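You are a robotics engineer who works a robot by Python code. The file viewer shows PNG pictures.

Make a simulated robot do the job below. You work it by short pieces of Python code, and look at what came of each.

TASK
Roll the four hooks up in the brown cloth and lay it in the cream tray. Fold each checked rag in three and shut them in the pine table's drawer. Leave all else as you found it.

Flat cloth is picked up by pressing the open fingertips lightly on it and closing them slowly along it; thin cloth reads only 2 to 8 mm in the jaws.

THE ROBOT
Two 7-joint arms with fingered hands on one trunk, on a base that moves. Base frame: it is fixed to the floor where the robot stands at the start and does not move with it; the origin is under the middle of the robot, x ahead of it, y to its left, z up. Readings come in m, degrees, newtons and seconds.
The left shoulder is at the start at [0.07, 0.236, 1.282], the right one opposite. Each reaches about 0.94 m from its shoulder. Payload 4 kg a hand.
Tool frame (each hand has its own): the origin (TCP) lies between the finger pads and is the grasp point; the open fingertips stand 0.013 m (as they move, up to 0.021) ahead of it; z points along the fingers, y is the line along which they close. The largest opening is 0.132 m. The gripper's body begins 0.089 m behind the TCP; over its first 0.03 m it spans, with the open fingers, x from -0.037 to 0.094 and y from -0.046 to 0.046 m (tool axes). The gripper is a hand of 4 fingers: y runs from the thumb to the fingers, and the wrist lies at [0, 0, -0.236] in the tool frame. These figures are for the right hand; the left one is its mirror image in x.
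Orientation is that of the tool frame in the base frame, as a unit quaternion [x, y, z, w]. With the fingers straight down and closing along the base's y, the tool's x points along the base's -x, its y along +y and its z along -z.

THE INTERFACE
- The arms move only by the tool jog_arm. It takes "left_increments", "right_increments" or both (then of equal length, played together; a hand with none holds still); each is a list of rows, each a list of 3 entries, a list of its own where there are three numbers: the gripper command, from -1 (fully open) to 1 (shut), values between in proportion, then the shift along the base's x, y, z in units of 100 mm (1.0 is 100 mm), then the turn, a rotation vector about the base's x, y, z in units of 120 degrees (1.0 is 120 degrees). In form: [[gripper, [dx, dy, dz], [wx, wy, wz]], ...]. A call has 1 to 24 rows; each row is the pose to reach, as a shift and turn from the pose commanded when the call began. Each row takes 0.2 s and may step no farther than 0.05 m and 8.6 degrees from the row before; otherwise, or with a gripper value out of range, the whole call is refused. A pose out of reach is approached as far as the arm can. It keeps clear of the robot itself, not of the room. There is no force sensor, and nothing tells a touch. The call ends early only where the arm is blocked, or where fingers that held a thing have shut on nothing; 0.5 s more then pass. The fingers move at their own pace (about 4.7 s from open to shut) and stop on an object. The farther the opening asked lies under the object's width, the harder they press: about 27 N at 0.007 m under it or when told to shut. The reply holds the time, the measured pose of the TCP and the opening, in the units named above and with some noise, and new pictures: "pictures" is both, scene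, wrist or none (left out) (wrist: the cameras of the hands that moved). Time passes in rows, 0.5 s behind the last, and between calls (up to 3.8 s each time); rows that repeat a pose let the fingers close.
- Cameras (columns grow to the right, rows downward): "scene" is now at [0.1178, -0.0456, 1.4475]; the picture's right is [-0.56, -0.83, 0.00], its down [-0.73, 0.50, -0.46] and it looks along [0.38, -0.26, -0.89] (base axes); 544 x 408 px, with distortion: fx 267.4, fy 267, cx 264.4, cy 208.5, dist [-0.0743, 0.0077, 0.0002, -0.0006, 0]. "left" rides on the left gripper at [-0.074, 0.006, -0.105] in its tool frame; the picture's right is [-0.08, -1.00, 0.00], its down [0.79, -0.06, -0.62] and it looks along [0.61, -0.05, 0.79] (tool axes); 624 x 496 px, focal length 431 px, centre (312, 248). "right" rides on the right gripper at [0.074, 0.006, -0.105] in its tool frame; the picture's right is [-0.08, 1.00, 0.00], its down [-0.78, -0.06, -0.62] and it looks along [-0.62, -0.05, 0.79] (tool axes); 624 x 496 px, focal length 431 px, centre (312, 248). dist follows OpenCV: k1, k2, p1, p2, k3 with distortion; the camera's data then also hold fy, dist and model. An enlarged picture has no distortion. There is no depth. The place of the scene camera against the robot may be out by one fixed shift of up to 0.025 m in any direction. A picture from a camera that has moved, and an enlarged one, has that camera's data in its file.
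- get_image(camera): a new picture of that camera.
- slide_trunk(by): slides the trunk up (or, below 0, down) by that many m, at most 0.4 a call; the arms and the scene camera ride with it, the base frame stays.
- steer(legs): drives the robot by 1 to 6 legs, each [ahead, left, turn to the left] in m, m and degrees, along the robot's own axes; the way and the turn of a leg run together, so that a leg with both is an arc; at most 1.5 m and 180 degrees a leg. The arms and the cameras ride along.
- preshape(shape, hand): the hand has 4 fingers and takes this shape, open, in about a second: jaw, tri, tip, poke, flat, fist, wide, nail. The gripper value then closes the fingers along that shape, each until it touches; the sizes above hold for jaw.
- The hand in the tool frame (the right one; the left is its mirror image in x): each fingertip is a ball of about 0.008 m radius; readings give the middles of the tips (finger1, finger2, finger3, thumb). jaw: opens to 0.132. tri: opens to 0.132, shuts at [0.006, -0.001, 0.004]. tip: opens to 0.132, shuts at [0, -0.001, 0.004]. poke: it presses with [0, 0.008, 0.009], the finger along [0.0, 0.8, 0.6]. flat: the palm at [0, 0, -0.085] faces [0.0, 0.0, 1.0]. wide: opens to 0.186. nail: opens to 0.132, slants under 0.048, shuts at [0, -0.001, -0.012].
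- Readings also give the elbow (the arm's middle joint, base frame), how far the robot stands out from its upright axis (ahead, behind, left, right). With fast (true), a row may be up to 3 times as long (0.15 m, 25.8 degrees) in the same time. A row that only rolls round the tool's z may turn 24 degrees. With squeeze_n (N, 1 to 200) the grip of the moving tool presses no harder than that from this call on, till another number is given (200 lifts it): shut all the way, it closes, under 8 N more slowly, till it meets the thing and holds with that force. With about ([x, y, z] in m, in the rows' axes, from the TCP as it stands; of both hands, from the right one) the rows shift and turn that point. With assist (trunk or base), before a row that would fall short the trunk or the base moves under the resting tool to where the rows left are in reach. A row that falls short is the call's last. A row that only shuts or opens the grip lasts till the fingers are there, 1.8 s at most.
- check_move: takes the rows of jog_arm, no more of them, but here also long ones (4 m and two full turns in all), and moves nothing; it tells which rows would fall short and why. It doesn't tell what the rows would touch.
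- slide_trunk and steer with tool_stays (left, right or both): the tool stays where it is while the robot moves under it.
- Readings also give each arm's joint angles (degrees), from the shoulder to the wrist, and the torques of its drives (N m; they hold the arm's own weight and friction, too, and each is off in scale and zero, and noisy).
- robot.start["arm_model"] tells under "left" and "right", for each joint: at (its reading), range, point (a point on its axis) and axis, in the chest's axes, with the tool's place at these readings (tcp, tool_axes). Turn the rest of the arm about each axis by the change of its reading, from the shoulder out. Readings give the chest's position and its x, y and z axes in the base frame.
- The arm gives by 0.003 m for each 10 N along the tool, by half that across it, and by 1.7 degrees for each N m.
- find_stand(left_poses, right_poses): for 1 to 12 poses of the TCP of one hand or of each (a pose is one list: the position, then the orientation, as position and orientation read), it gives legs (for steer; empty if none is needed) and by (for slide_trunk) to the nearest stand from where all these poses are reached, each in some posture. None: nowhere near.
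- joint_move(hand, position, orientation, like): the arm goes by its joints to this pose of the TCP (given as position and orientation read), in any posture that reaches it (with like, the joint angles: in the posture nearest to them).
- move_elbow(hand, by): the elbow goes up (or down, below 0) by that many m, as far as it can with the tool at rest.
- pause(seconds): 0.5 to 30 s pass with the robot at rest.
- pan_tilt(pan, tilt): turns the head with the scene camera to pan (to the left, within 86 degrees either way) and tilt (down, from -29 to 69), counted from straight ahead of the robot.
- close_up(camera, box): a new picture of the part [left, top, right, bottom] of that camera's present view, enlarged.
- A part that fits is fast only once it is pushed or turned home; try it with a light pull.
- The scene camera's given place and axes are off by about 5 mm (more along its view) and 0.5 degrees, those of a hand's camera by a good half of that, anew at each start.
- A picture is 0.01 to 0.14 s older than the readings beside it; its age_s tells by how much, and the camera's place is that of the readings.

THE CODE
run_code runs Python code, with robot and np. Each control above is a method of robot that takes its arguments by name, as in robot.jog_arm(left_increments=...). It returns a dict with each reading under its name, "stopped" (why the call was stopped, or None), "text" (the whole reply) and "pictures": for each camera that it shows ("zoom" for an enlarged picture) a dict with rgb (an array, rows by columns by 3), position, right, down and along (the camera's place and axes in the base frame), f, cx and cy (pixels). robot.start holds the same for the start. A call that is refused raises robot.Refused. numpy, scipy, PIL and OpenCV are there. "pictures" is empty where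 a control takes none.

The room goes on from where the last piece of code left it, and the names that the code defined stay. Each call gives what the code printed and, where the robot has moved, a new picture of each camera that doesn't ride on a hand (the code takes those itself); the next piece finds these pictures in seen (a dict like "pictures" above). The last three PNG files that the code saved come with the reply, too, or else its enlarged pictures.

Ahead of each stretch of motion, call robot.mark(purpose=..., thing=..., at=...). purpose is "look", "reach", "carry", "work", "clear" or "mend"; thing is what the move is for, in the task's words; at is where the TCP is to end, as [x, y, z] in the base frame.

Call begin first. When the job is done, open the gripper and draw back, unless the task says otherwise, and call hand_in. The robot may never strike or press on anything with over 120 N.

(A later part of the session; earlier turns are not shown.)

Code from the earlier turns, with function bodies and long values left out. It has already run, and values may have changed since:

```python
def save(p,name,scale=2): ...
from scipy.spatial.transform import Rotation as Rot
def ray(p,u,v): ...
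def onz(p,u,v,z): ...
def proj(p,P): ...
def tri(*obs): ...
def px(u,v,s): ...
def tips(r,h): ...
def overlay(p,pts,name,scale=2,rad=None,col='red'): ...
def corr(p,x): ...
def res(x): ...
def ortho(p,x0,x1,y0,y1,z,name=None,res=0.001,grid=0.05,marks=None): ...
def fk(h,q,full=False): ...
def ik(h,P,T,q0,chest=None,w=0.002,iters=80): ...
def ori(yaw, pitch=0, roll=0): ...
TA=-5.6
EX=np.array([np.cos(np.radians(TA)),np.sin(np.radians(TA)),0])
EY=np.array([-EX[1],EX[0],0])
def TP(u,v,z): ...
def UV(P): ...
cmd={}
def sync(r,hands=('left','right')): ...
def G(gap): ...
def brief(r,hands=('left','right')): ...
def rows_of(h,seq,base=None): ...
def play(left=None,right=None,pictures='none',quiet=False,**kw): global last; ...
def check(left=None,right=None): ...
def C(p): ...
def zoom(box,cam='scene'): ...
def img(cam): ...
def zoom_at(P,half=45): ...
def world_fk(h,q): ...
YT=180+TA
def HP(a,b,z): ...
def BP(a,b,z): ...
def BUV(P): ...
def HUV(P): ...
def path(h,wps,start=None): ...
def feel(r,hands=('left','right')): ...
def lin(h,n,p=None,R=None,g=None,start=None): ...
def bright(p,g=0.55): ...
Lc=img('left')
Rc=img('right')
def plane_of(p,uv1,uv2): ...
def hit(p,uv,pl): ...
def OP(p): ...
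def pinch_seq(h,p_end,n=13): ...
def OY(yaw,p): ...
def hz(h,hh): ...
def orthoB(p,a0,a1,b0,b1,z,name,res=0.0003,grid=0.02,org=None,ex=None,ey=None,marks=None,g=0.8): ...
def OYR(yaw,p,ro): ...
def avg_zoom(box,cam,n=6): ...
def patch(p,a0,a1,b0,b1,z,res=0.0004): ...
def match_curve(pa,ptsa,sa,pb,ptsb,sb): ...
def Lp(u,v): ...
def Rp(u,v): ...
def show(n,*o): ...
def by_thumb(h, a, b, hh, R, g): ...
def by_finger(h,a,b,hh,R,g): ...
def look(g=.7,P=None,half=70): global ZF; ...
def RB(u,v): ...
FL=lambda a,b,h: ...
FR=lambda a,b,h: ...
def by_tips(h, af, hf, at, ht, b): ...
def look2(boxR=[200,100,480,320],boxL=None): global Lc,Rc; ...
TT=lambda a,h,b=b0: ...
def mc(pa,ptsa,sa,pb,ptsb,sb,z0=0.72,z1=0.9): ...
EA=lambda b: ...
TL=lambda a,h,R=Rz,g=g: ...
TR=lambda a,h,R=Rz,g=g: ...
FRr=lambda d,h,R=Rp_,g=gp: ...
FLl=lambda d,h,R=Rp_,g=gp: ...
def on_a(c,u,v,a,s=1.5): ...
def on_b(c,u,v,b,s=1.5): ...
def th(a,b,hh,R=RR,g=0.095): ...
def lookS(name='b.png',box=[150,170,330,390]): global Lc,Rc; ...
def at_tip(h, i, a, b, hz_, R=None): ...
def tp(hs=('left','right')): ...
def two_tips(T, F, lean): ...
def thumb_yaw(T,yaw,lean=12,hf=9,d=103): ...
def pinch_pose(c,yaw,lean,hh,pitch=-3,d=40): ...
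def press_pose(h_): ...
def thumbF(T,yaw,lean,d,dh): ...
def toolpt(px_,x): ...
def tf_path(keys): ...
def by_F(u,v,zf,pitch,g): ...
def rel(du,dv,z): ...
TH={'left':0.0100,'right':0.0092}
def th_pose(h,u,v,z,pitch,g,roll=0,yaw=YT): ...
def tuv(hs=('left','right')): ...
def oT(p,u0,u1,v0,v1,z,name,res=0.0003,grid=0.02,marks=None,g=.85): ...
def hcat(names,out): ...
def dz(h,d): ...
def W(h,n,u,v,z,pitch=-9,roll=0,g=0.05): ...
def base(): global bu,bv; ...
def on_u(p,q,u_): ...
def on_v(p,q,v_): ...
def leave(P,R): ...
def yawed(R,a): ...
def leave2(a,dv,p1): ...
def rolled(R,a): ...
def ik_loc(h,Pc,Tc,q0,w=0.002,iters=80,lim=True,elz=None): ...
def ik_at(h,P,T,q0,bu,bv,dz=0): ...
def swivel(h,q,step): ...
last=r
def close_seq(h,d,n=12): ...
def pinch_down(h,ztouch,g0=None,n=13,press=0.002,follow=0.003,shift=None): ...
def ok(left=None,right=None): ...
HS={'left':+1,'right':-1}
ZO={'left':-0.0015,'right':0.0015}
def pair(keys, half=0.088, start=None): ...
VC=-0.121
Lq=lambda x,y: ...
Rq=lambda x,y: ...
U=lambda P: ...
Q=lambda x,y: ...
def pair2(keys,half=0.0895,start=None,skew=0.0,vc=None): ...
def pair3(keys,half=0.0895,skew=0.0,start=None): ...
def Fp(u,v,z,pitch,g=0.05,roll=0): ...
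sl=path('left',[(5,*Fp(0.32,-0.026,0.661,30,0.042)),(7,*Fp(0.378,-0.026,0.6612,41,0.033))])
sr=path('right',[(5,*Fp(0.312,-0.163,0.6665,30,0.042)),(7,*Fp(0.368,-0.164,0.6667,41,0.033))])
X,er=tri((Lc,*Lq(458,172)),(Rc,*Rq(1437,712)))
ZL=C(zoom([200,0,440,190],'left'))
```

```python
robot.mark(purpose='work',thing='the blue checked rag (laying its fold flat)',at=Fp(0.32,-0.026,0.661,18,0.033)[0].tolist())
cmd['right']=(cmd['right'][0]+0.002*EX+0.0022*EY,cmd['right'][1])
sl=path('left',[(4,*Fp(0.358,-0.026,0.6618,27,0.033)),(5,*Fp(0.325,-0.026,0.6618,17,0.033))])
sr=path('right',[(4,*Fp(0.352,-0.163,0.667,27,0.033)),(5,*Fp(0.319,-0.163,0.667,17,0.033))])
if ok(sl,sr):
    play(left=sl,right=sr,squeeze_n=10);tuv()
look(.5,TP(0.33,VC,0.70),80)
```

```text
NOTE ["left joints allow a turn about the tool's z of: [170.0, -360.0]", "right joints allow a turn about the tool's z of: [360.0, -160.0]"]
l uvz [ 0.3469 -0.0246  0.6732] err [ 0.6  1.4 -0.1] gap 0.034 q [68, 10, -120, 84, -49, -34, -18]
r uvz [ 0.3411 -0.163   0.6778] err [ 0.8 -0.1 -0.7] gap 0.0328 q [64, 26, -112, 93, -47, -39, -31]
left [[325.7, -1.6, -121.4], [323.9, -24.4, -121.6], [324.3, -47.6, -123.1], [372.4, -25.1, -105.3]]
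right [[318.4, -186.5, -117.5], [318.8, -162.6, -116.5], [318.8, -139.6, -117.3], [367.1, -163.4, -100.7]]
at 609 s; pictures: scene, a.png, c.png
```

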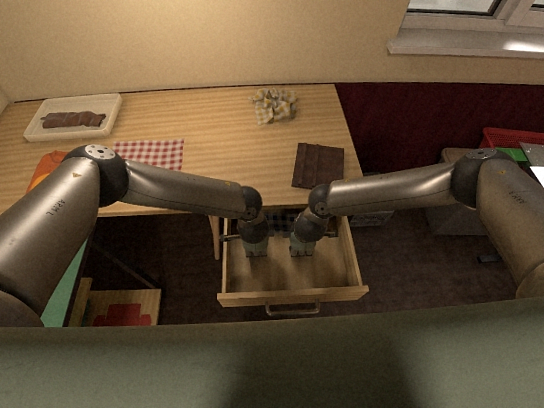

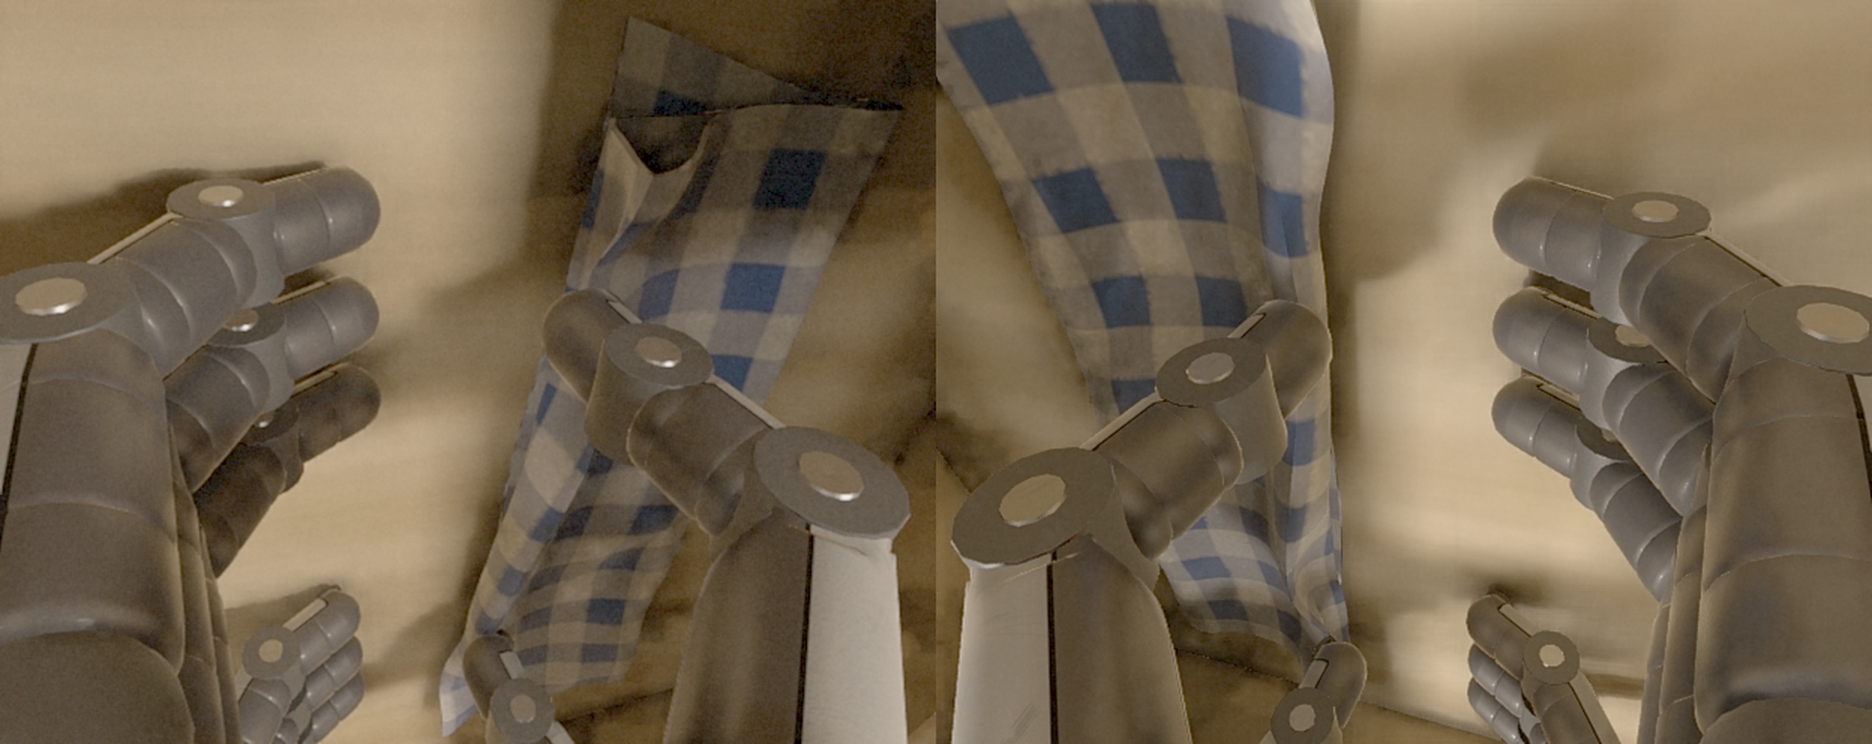

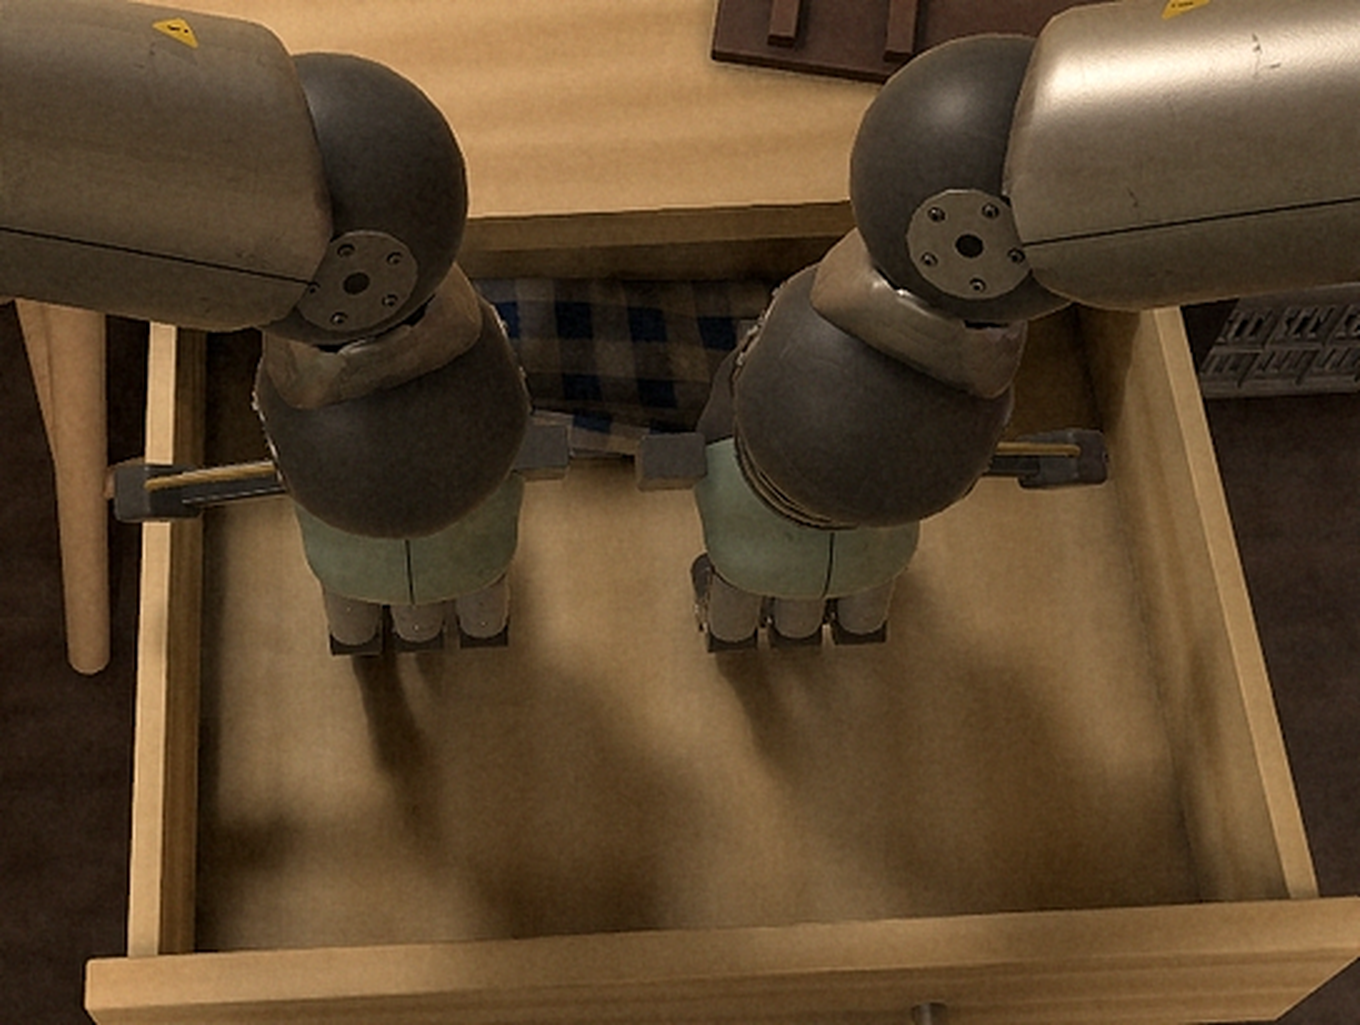

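```python
import time
print(HS,ZO,VC,TH,YT)
look(.7,TP(0.40,-0.1,0.67),90)
print(last['text'])
```

```text
{'left': 1, 'right': -1} {'left': -0.0015, 'right': 0.0015} -0.121 {'left': 0.01, 'right': 0.0092} 174.4
t: 608.6
left_position: [0.3428, -0.0583, 0.6732]
left_orientation: [-0.664, 0.734, -0.108, 0.098]
left_finger_gap: 0.034
left_shape: jaw
left_fingertips: [[-0.0229, 0.0237, 0.005], [-0.0001, 0.0254, 0.0047], [0.0231, 0.0254, 0.0062], [0.0005, -0.0258, 0.0031]]
left_joint angles: [68.4, 9.7, -119.8, 84.3, -49.3, -34.3, -17.6]
left_joint torques: [17.4, -0.4, 7.15, 2.46, -0.11, -0.41, -0.1]
left_elbow: [0.2757, 0.189, 1.139]
right_position: [0.3236, -0.1955, 0.6778]
right_orientation: [-0.664, 0.734, -0.104, 0.097]
right_finger_gap: 0.0328
right_shape: jaw
right_fingertips: [[0.0236, 0.0252, 0.0053], [-0.0003, 0.0246, 0.0046], [-0.0233, 0.0249, 0.0054], [0.0003, -0.0262, 0.003]]
right_joint angles: [64.2, 26.5, -112.2, 93.3, -47.0, -39.2, -31.4]
right_joint torques: [19.6, 0.39, 7.81, 1.87, 0.25, -0.21, -0.03]
right_elbow: [0.18, -0.4358, 1.1291]
left joints allow a turn about the tool's z of: [170.0, -360.0]
right joints allow a turn about the tool's z of: [360.0, -160.0]
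trunk travel left (down, up): [-0.761, 0.179]
robot x, y, heading: [-0.1345, -0.0394, -5.9]
stands out: [0.54, 0.29, 0.34, 0.44]
chest position: [-0.1316, -0.0374, 1.2807]
chest axes: [[0.9946, -0.1034, -0.0037], [0.1034, 0.9946, 0.0002], [0.0037, -0.0006, 1.0]]
head pan, tilt: [-3.0, 58.1]
at 609 s; pictures: a.png, c.png
```

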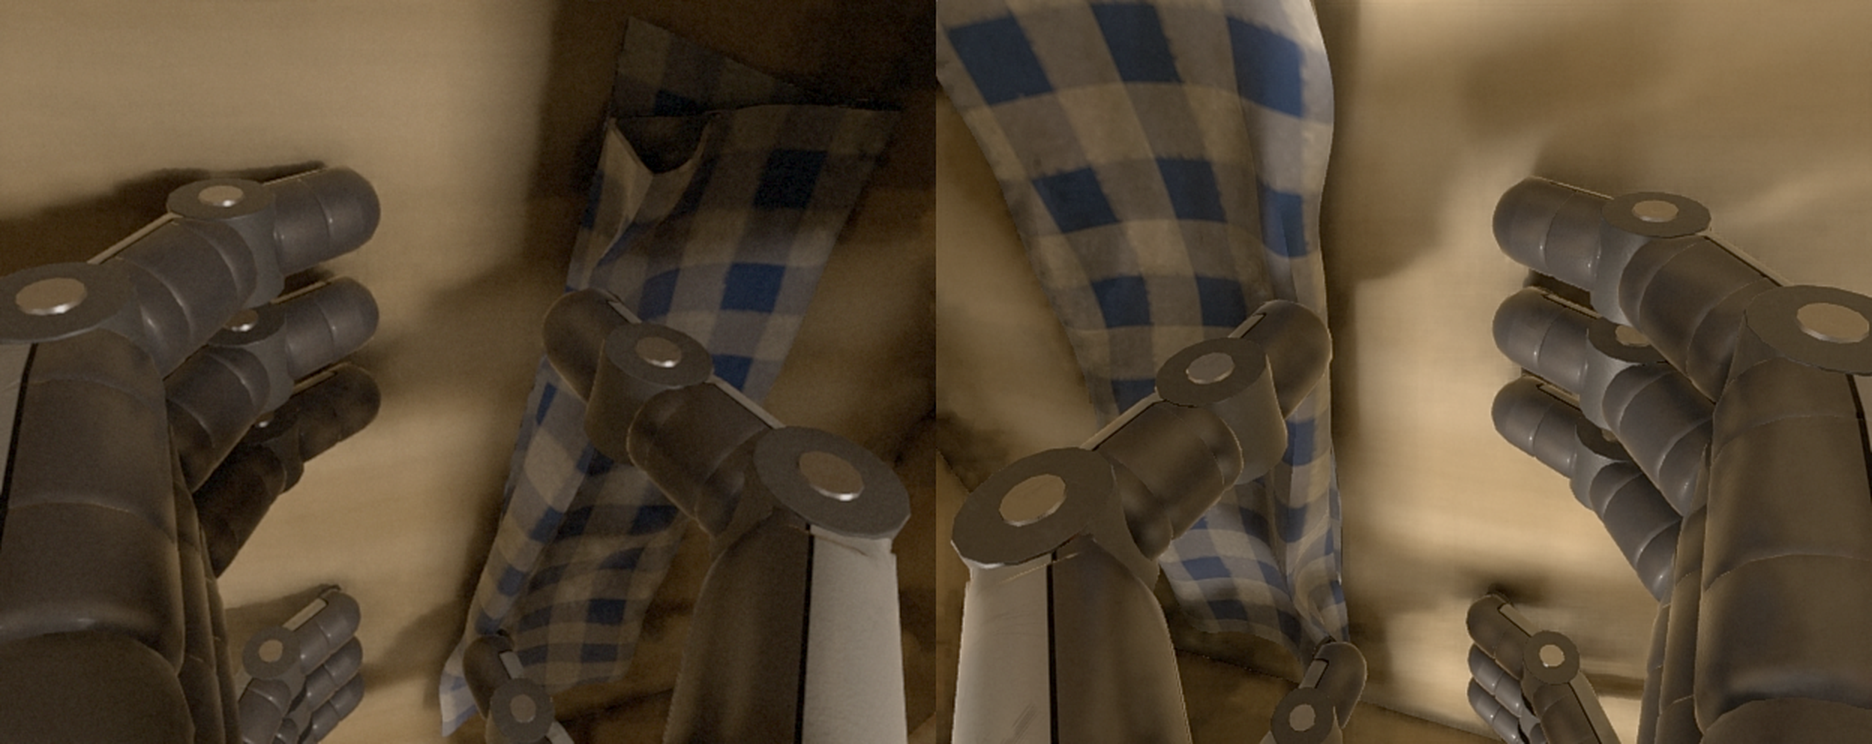

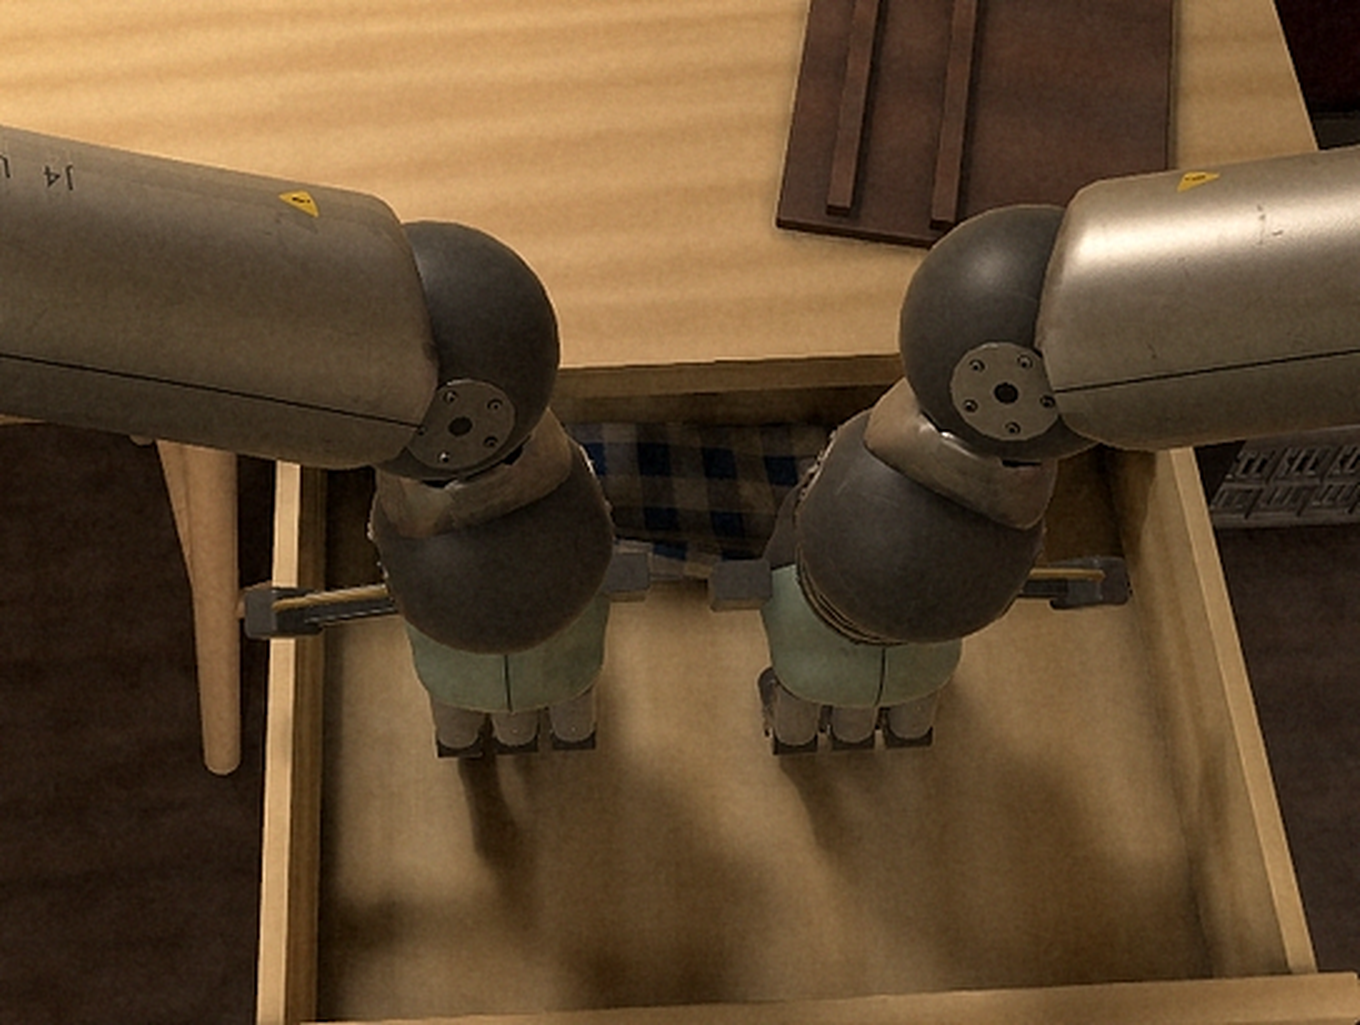

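```python
zl=zoom([340,0,620,220],'left');save(bright(zl,.45),'a.png',2)
zr=zoom([60,330,300,496],'right');save(bright(zr,.5),'b.png',2)
zl2=zoom([270,360,450,496],'left');save(bright(zl2,.5),'c.png',2)
print(zl['rgb'].shape)
```

```text
(496, 624, 3)
at 609 s; pictures: a.png, b.png, c.png
```

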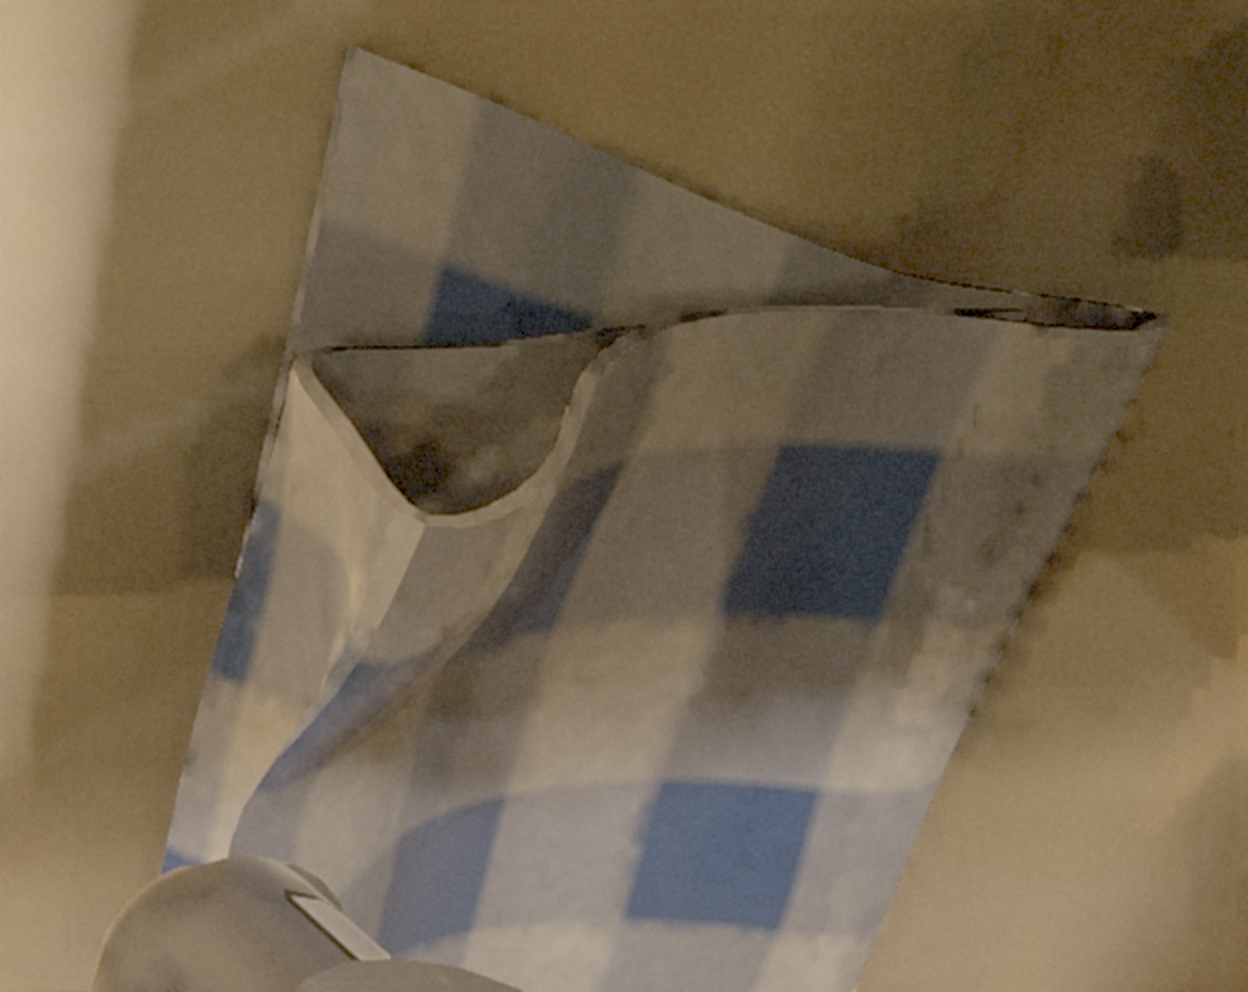

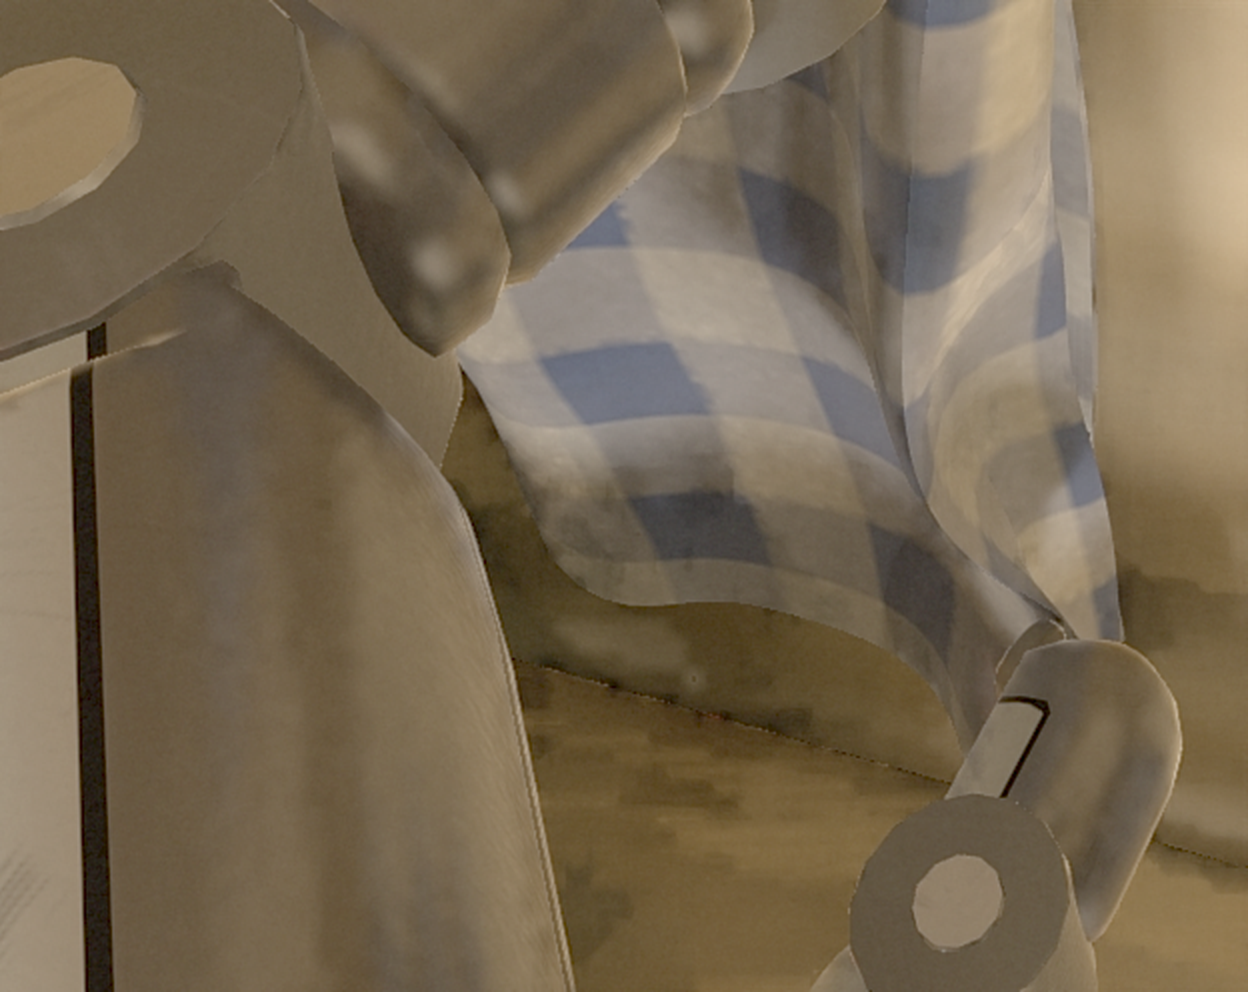

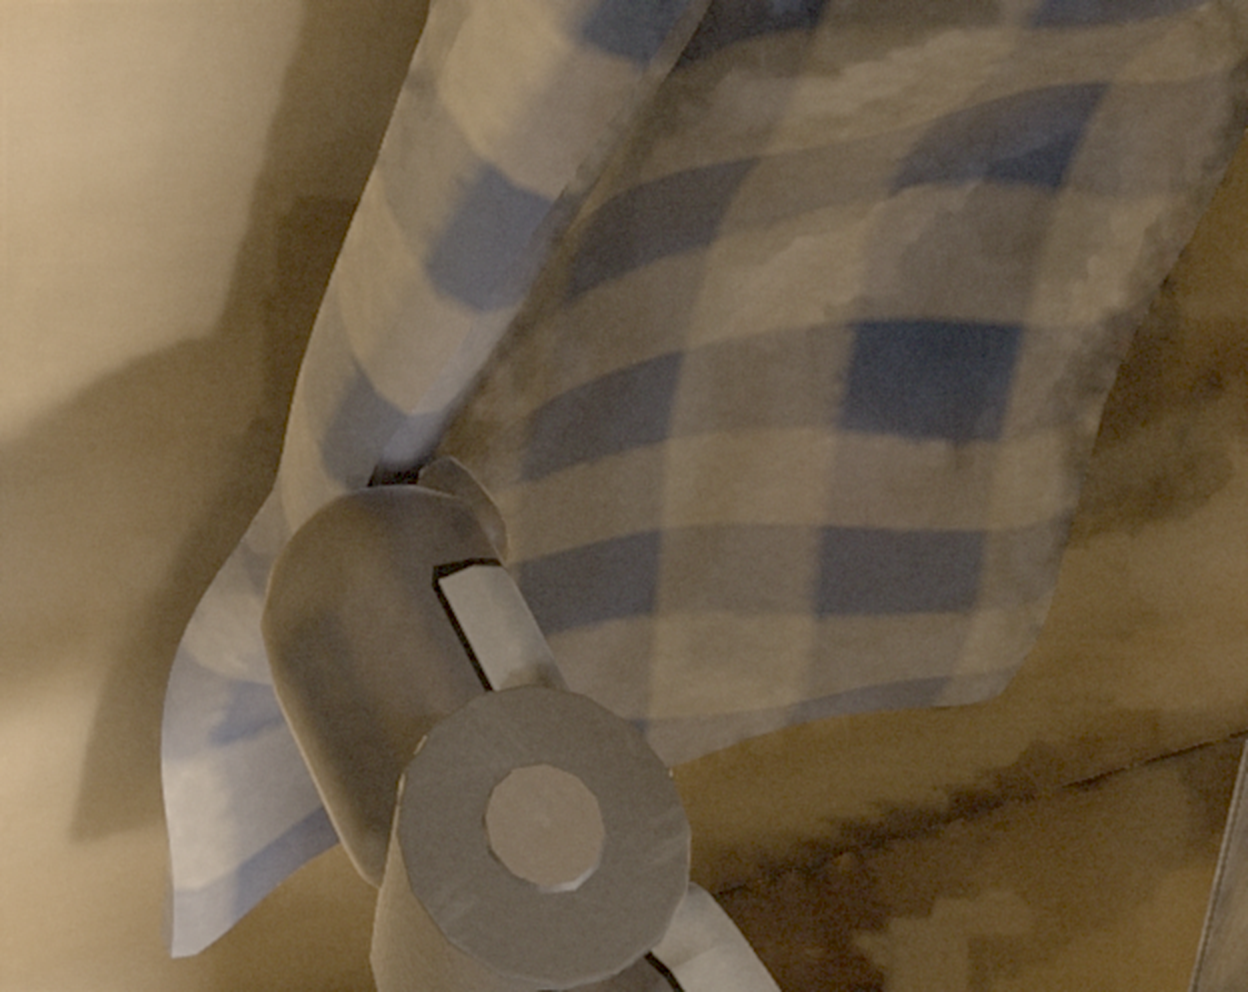

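```python
def ik_hd(h,P,T,q0,bu,bv,hd,dz=0):
    Rb=Rot.from_euler('z',TA+hd,degrees=True).as_matrix()
    q,e,a=ik_loc(h,Rb.T@(np.array(P)-TP(bu,bv,0))-[0.004,0,1.2813+dz],Rb.T@T,np.array(q0,float))
    return np.round(q).tolist(),round(e,4),round(a,1),np.round(fk(h,q,True)[2][3]+[0,0,1.2813+dz],2).tolist()
for j in robot.start['arm_model']['right']['joints'] if isinstance(robot.start['arm_model']['right'],dict) and 'joints' in robot.start['arm_model']['right'] else []: print(j['range'])
qL=last['left_joint angles'];qR=last['right_joint angles']
for bu_,bv_,hd in[(0.10,0.11,0),(0.08,0.11,15),(0.05,0.11,20),(0.08,0.08,20),(0.05,0.08,25),(0.08,0.05,25)]:
    print(bu_,bv_,hd)
    for z in(0.79,0.97):
        print('  L',z,ik_hd('left',TP(0.627,0.433,z),ori(YT,-4.5 if z<.8 else 5),qL,bu_,bv_,hd))
        print('  R',z,ik_hd('right',TP(0.627,0.258,z),ori(YT,-4.5 if z<.8 else 5),qR,bu_,bv_,hd))
s=C(img('scene'));save(s,'a.png',2.5)
```

```text
0.1 0.11 0
  L 0.79 ([87.0, 42.0, -119.0, 82.0, -62.0, 4.0, -49.0], np.float64(0.0), np.float64(0.0), [0.34, 0.45, 1.25])
  R 0.79 ([71.0, -21.0, -96.0, 32.0, -75.0, -7.0, -37.0], np.float64(0.0066), np.float64(2.9), [0.36, -0.08, 1.18])
  L 0.97 ([106.0, 55.0, -111.0, 105.0, -76.0, 3.0, -41.0], np.float64(0.0), np.float64(0.0), [0.28, 0.51, 1.33])
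  R 0.97 ([96.0, -15.0, -99.0, 63.0, -82.0, 5.0, -12.0], np.float64(0.0), np.float64(0.0), [0.39, -0.11, 1.31])
0.08 0.11 15
  L 0.79 ([85.0, 12.0, -123.0, 56.0, -62.0, 17.0, -57.0], np.float64(0.0), np.float64(0.0), [0.41, 0.29, 1.24])
  R 0.79 ([74.0, -0.0, -98.0, 50.0, -76.0, -2.0, -25.0], np.float64(0.0), np.float64(0.0), [0.4, -0.2, 1.19])
  L 0.97 ([101.0, 28.0, -108.0, 84.0, -74.0, 8.0, -49.0], np.float64(0.0), np.float64(0.0), [0.38, 0.37, 1.33])
  R 0.97 ([96.0, 7.0, -100.0, 79.0, -82.0, 3.0, -3.0], np.float64(0.0), np.float64(0.0), [0.41, -0.24, 1.32])
0.05 0.11 20
  L 0.79 ([84.0, -7.0, -144.0, 35.0, -52.0, 39.0, -53.0], np.float64(0.0), np.float64(0.0), [0.41, 0.18, 1.22])
  R 0.79 ([75.0, 5.0, -99.0, 49.0, -75.0, -0.0, -26.0], np.float64(0.0), np.float64(0.0), [0.4, -0.24, 1.19])
  L 0.97 ([99.0, 15.0, -107.0, 67.0, -75.0, 11.0, -57.0], np.float64(0.0), np.float64(0.0), [0.41, 0.3, 1.32])
  R 0.97 ([96.0, 13.0, -100.0, 79.0, -82.0, 3.0, -5.0], np.float64(0.0), np.float64(0.0), [0.41, -0.28, 1.32])
0.08 0.08 20
  L 0.79 ([84.0, 4.0, -127.0, 44.0, -62.0, 23.0, -64.0], np.float64(0.0), np.float64(0.0), [0.41, 0.24, 1.23])
  R 0.79 ([74.0, 2.0, -98.0, 51.0, -75.0, -3.0, -22.0], np.float64(0.0), np.float64(0.0), [0.4, -0.22, 1.18])
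  L 0.97 ([100.0, 22.0, -109.0, 76.0, -74.0, 10.0, -56.0], np.float64(0.0), np.float64(0.0), [0.4, 0.34, 1.33])
  R 0.97 ([97.0, 9.0, -100.0, 79.0, -82.0, 3.0, 0.0], np.float64(0.0), np.float64(0.0), [0.41, -0.26, 1.32])
0.05 0.08 25
  L 0.79 ([79.0, -13.0, -145.0, 20.0, -56.0, 42.0, -63.0], np.float64(0.0056), np.float64(2.4), [0.39, 0.14, 1.19])
  R 0.79 ([75.0, 9.0, -98.0, 50.0, -75.0, -1.0, -23.0], np.float64(0.0), np.float64(0.0), [0.4, -0.25, 1.19])
  L 0.97 ([99.0, 7.0, -110.0, 56.0, -74.0, 16.0, -64.0], np.float64(0.0), np.float64(0.0), [0.41, 0.25, 1.32])
  R 0.97 ([97.0, 16.0, -101.0, 79.0, -82.0, 3.0, -2.0], np.float64(0.0), np.float64(0.0), [0.41, -0.3, 1.32])
0.08 0.05 25
  L 0.79 ([83.0, -7.0, -145.0, 33.0, -53.0, 40.0, -60.0], np.float64(0.0), np.float64(0.0), [0.4, 0.18, 1.22])
  R 0.79 ([74.0, 5.0, -97.0, 51.0, -75.0, -3.0, -19.0], np.float64(0.0), np.float64(0.0), [0.4, -0.23, 1.18])
  L 0.97 ([99.0, 15.0, -108.0, 66.0, -74.0, 12.0, -64.0], np.float64(0.0), np.float64(0.0), [0.41, 0.3, 1.32])
  R 0.97 ([97.0, 11.0, -101.0, 79.0, -82.0, 4.0, 3.0], np.float64(0.0), np.float64(0.0), [0.41, -0.27, 1.32])
at 609 s; pictures: a.png
```

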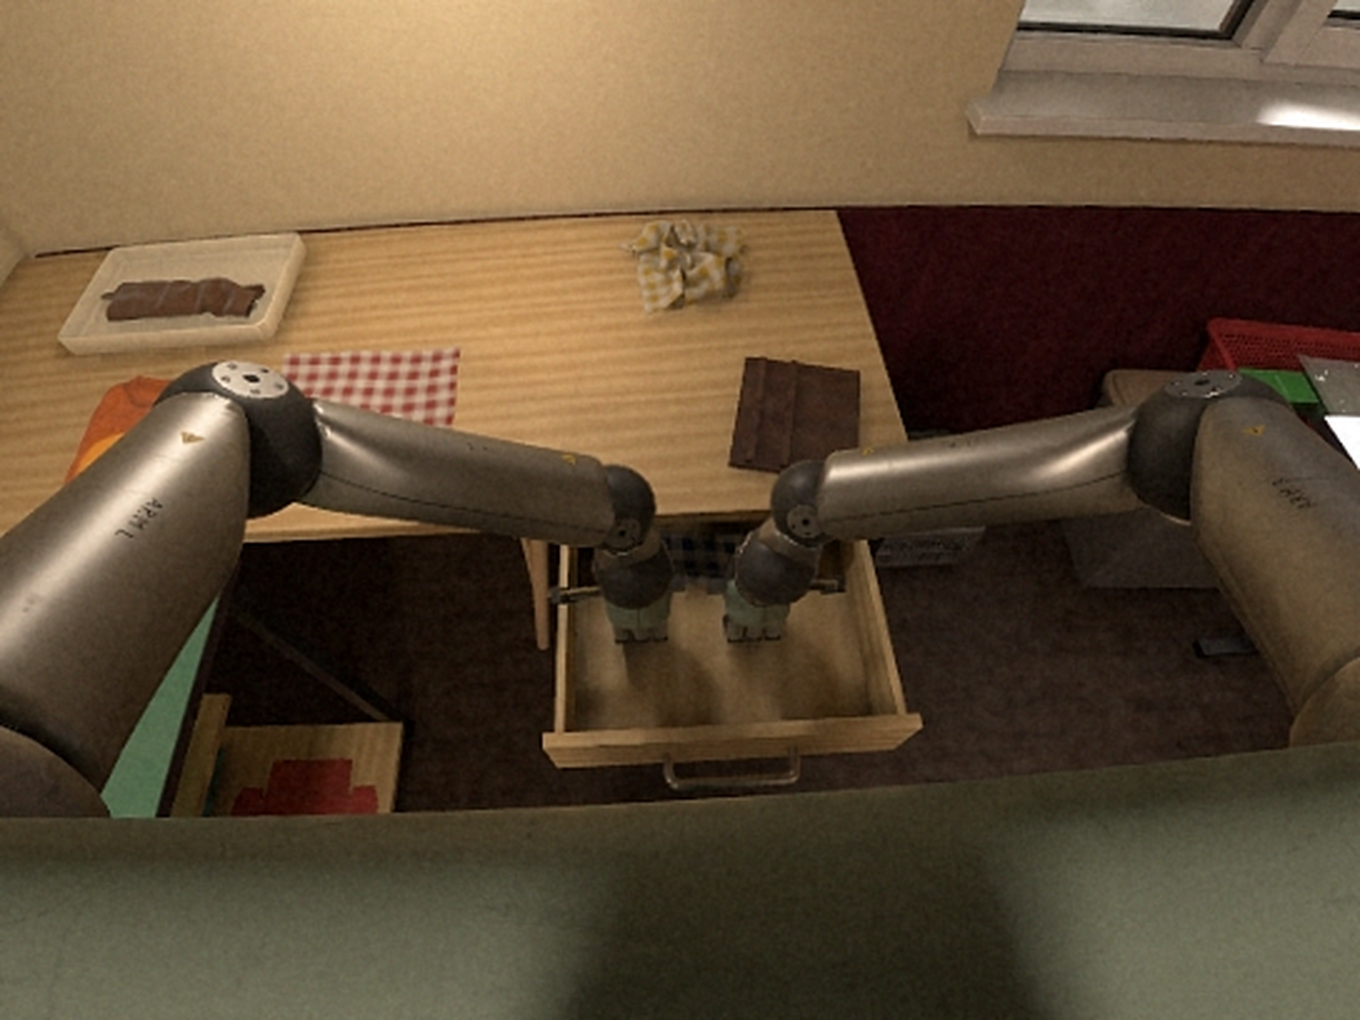

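```python
def BT(bu,bv,hd):
    return TP(bu,bv,0),Rot.from_euler('z',TA+hd,degrees=True).as_matrix()
def cur_base():
    x,y,hd=last['robot x, y, heading'];return np.array([x,y,0.]),Rot.from_euler('z',hd,degrees=True).as_matrix()
def pre(P,R,goal):
    # pose to take now so that it becomes (P,R) once the base stands at goal
    o1,R1=BT(*goal);o0,R0=cur_base();M=R0@R1.T
    return o0+M@(np.array(P)-o1),M@R
def leg(goal):
    o1,R1=BT(*goal);o0,R0=cur_base();d=R0.T@(o1-o0);th=np.radians(TA+goal[2]-last['robot x, y, heading'][2])
    if abs(th)<1e-3: return [float(d[0]),float(d[1]),0.]
    A=np.array([[np.sin(th),-(1-np.cos(th))],[1-np.cos(th),np.sin(th)]])/th
    a=np.linalg.solve(A,d[:2]);return [float(a[0]),float(a[1]),float(np.degrees(th))]
goal=(0.085,0.11,13)
print(leg(goal))
S={}
for h,v in(('left',0.433),('right',0.258)):
    P,R=pre(TP(0.615,v,0.865),ori(YT,0),goal);print(h,U(P))
    u0,v0,z0=UV(cmd[h][0])
    S[h]=path(h,[(2,TP(u0-0.006,v0,z0+0.022),ori(YT,17,HS[h]*3),None),(3,TP(u0-0.012,v0+0.01,0.775),ori(YT,13),None),(2,TP(u0+0.005,v0+0.035,0.84),ori(YT-4,9),0.04),(6,P,R,0.05)])
print(ok(S['left'],S['right']))
for h in S: print([U(p) for p,_,_ in S[h]])
```

```text
[0.2321698062343177, 0.13786939226567993, 13.3]
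left [460.0, 140.0, 865.0]
right [420.0, -30.0, 865.0]
True
[[344.0, -26.0, 682.0], [340.0, -26.0, 695.0], [338.0, -25.0, 716.0], [336.0, -21.0, 745.0], [334.0, -16.0, 775.0], [340.0, -6.0, 813.0], [351.0, 9.0, 840.0], [366.0, 28.0, 847.0], [385.0, 52.0, 853.0], [407.0, 78.0, 857.0], [429.0, 103.0, 860.0], [447.0, 125.0, 863.0], [460.0, 140.0, 865.0]]
[[338.0, -163.0, 687.0], [334.0, -163.0, 701.0], [332.0, -162.0, 720.0], [330.0, -158.0, 746.0], [328.0, -153.0, 775.0], [334.0, -143.0, 812.0], [345.0, -128.0, 840.0], [357.0, -112.0, 847.0], [371.0, -94.0, 853.0], [385.0, -75.0, 857.0], [399.0, -57.0, 860.0], [411.0, -41.0, 863.0], [420.0, -30.0, 865.0]]
at 609 s; pictures: scene
```

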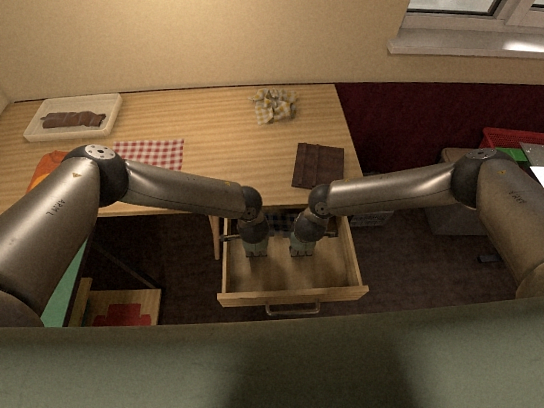

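```python
robot.mark(purpose='reach',thing='red checked rag',at=TP(0.615,0.345,0.865).tolist())
r=play(S['left'],S['right'])
look(.7,TP(0.40,-0.1,0.67),70)
zr=C(zoom_at(TP(0.585,0.345,0.783),70));oT(zr,0.42,0.76,0.18,0.52,0.785,'b.png',res=0.0004)
```

```text
NOTE ["left joints allow a turn about the tool's z of: [130.0, -230.0]", "right joints allow a turn about the tool's z of: [180.0, -190.0]"]
l uvz [0.4608 0.1413 0.8649] err [ 0.8  1.2 -0.1] gap 0.0493 q [91, 28, -111, 80, -70, 4, -51]
r uvz [ 0.4206 -0.0294  0.8642] err [ 0.8  0.8 -0.8] gap 0.0495 q [90, 1, -110, 71, -70, 6, -6]
at 612 s; pictures: scene, a.png, c.png, b.png
```

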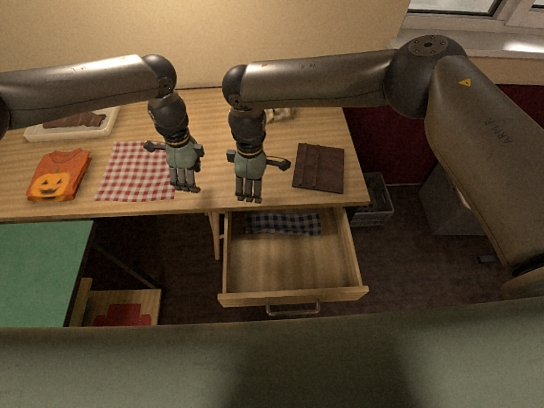

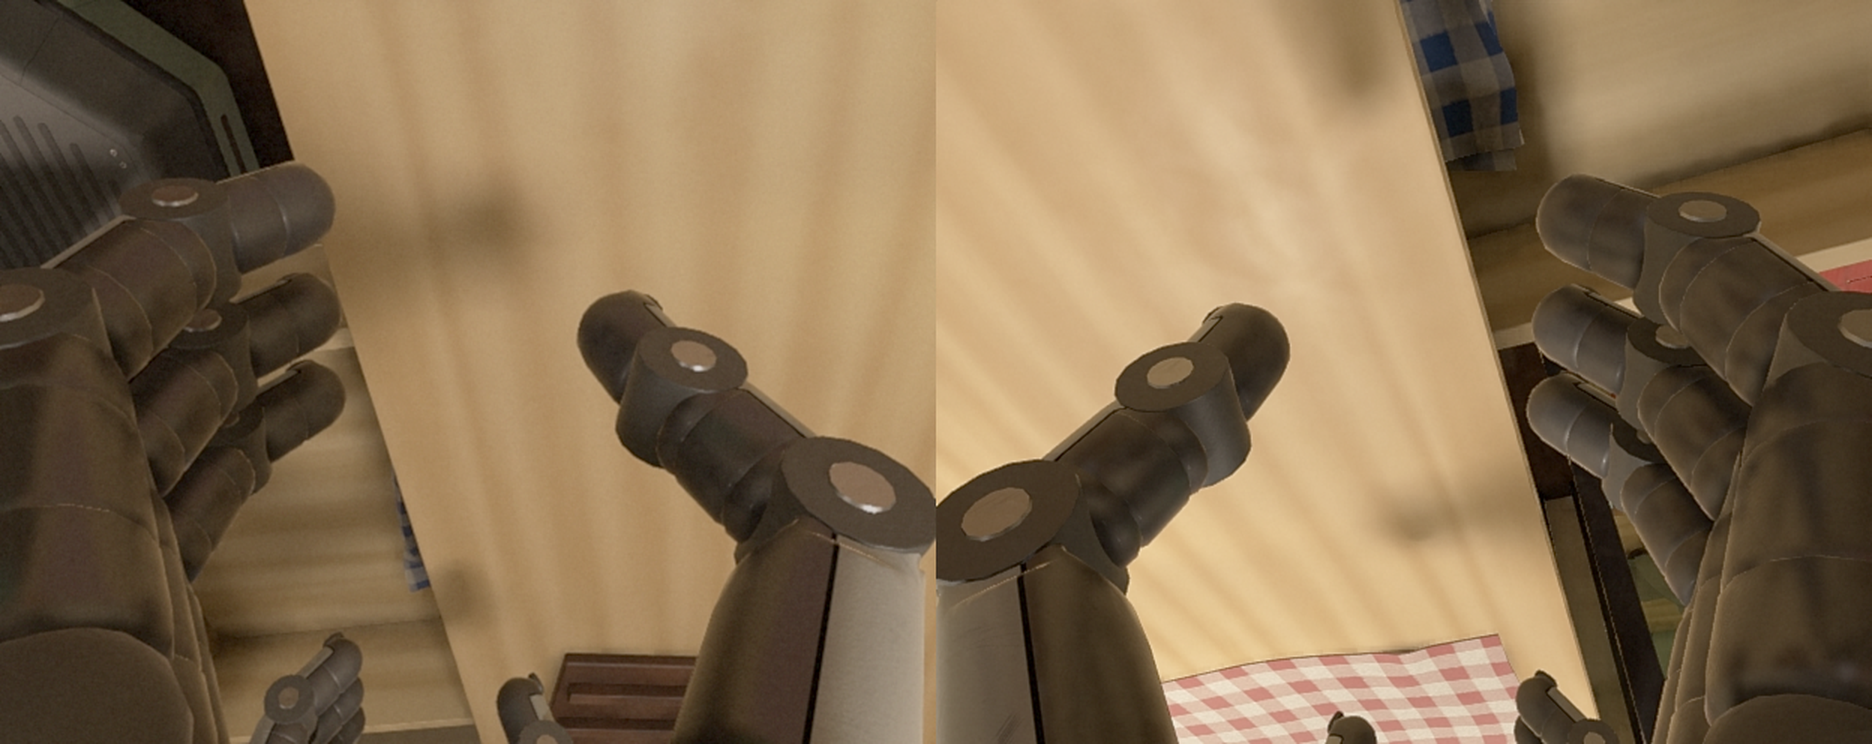

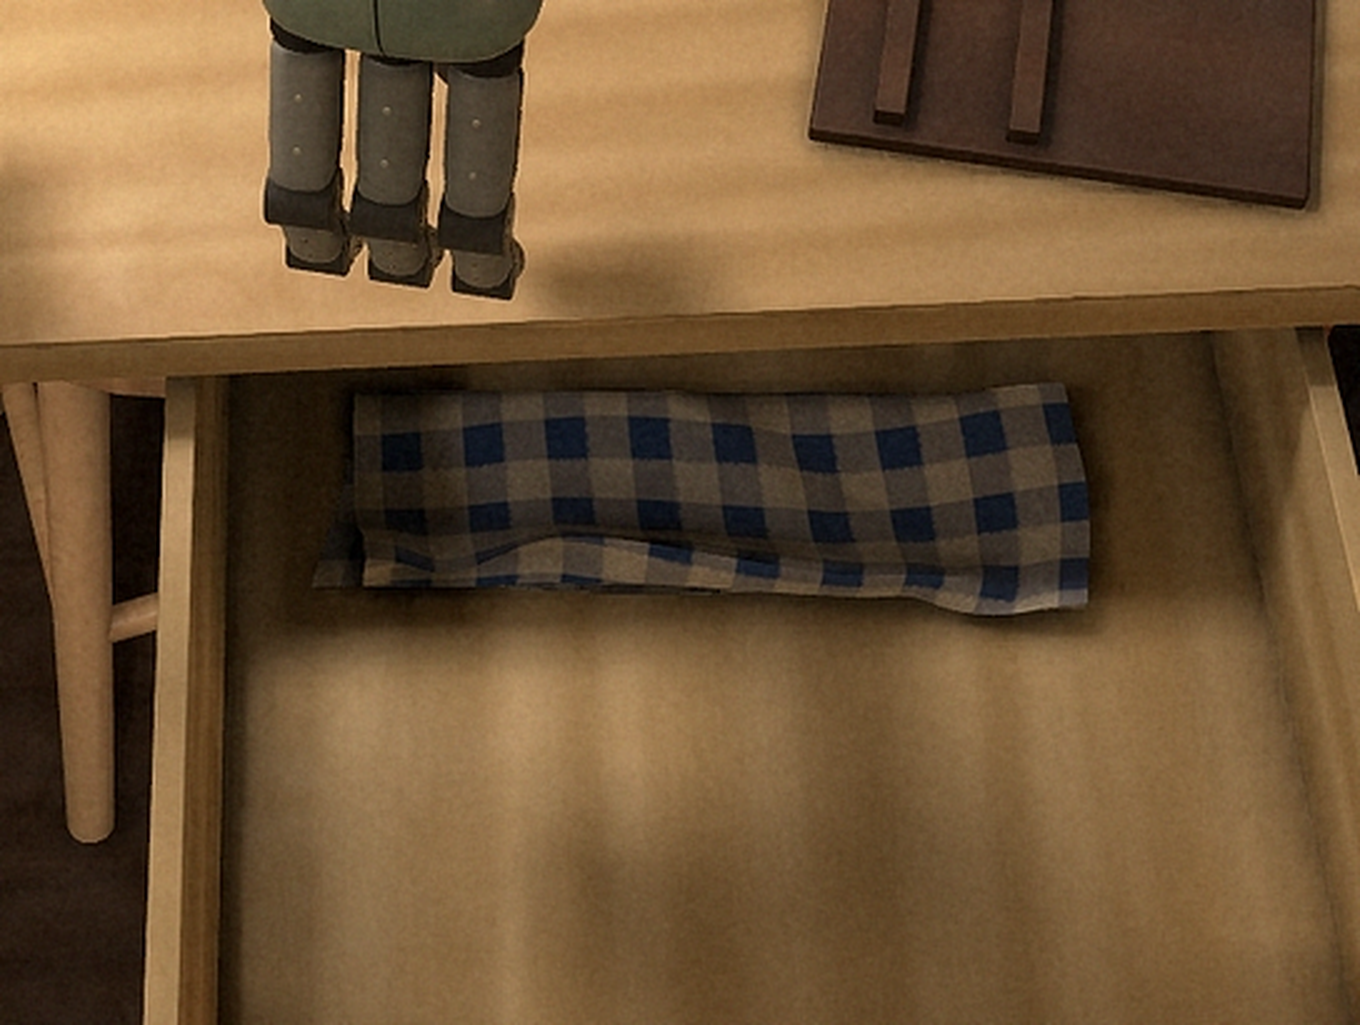

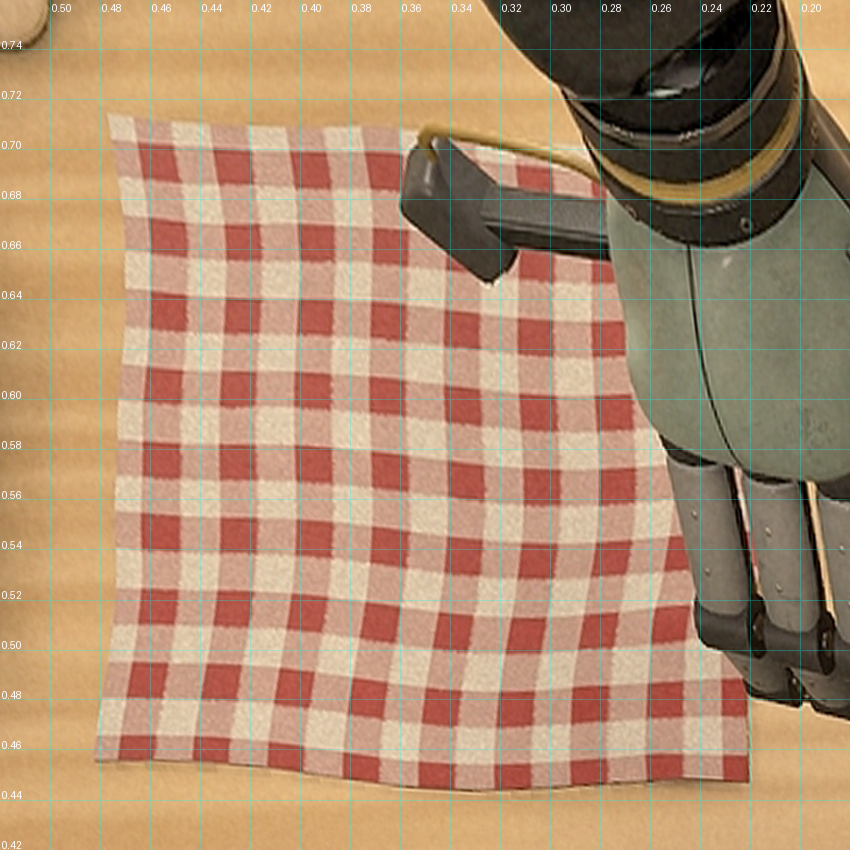

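```python
r=robot.steer(legs=[leg(goal)]);last=r;sync(r);base();print(r['stopped']);brief(r)
look(.8,TP(0.585,0.345,0.783),70)
oT(Lc,0.50,0.74,0.30,0.50,0.785,'b1.png',res=0.0003);oT(Rc,0.50,0.74,0.19,0.39,0.785,'b2.png',res=0.0003);hcat(['b1.png','b2.png'],'b.png')
```

```text
base 0.078 0.118 7.9
None
l uvz [0.6085 0.4412 0.8648] err [0. 0. 0.] gap 0.0493 q [91, 28, -111, 79, -70, 4, -51]
r uvz [0.6099 0.2657 0.8645] err [0. 0. 0.] gap 0.0495 q [90, 1, -110, 71, -70, 6, -5]
at 615 s; pictures: scene, b1.png, b2.png, b.png
```

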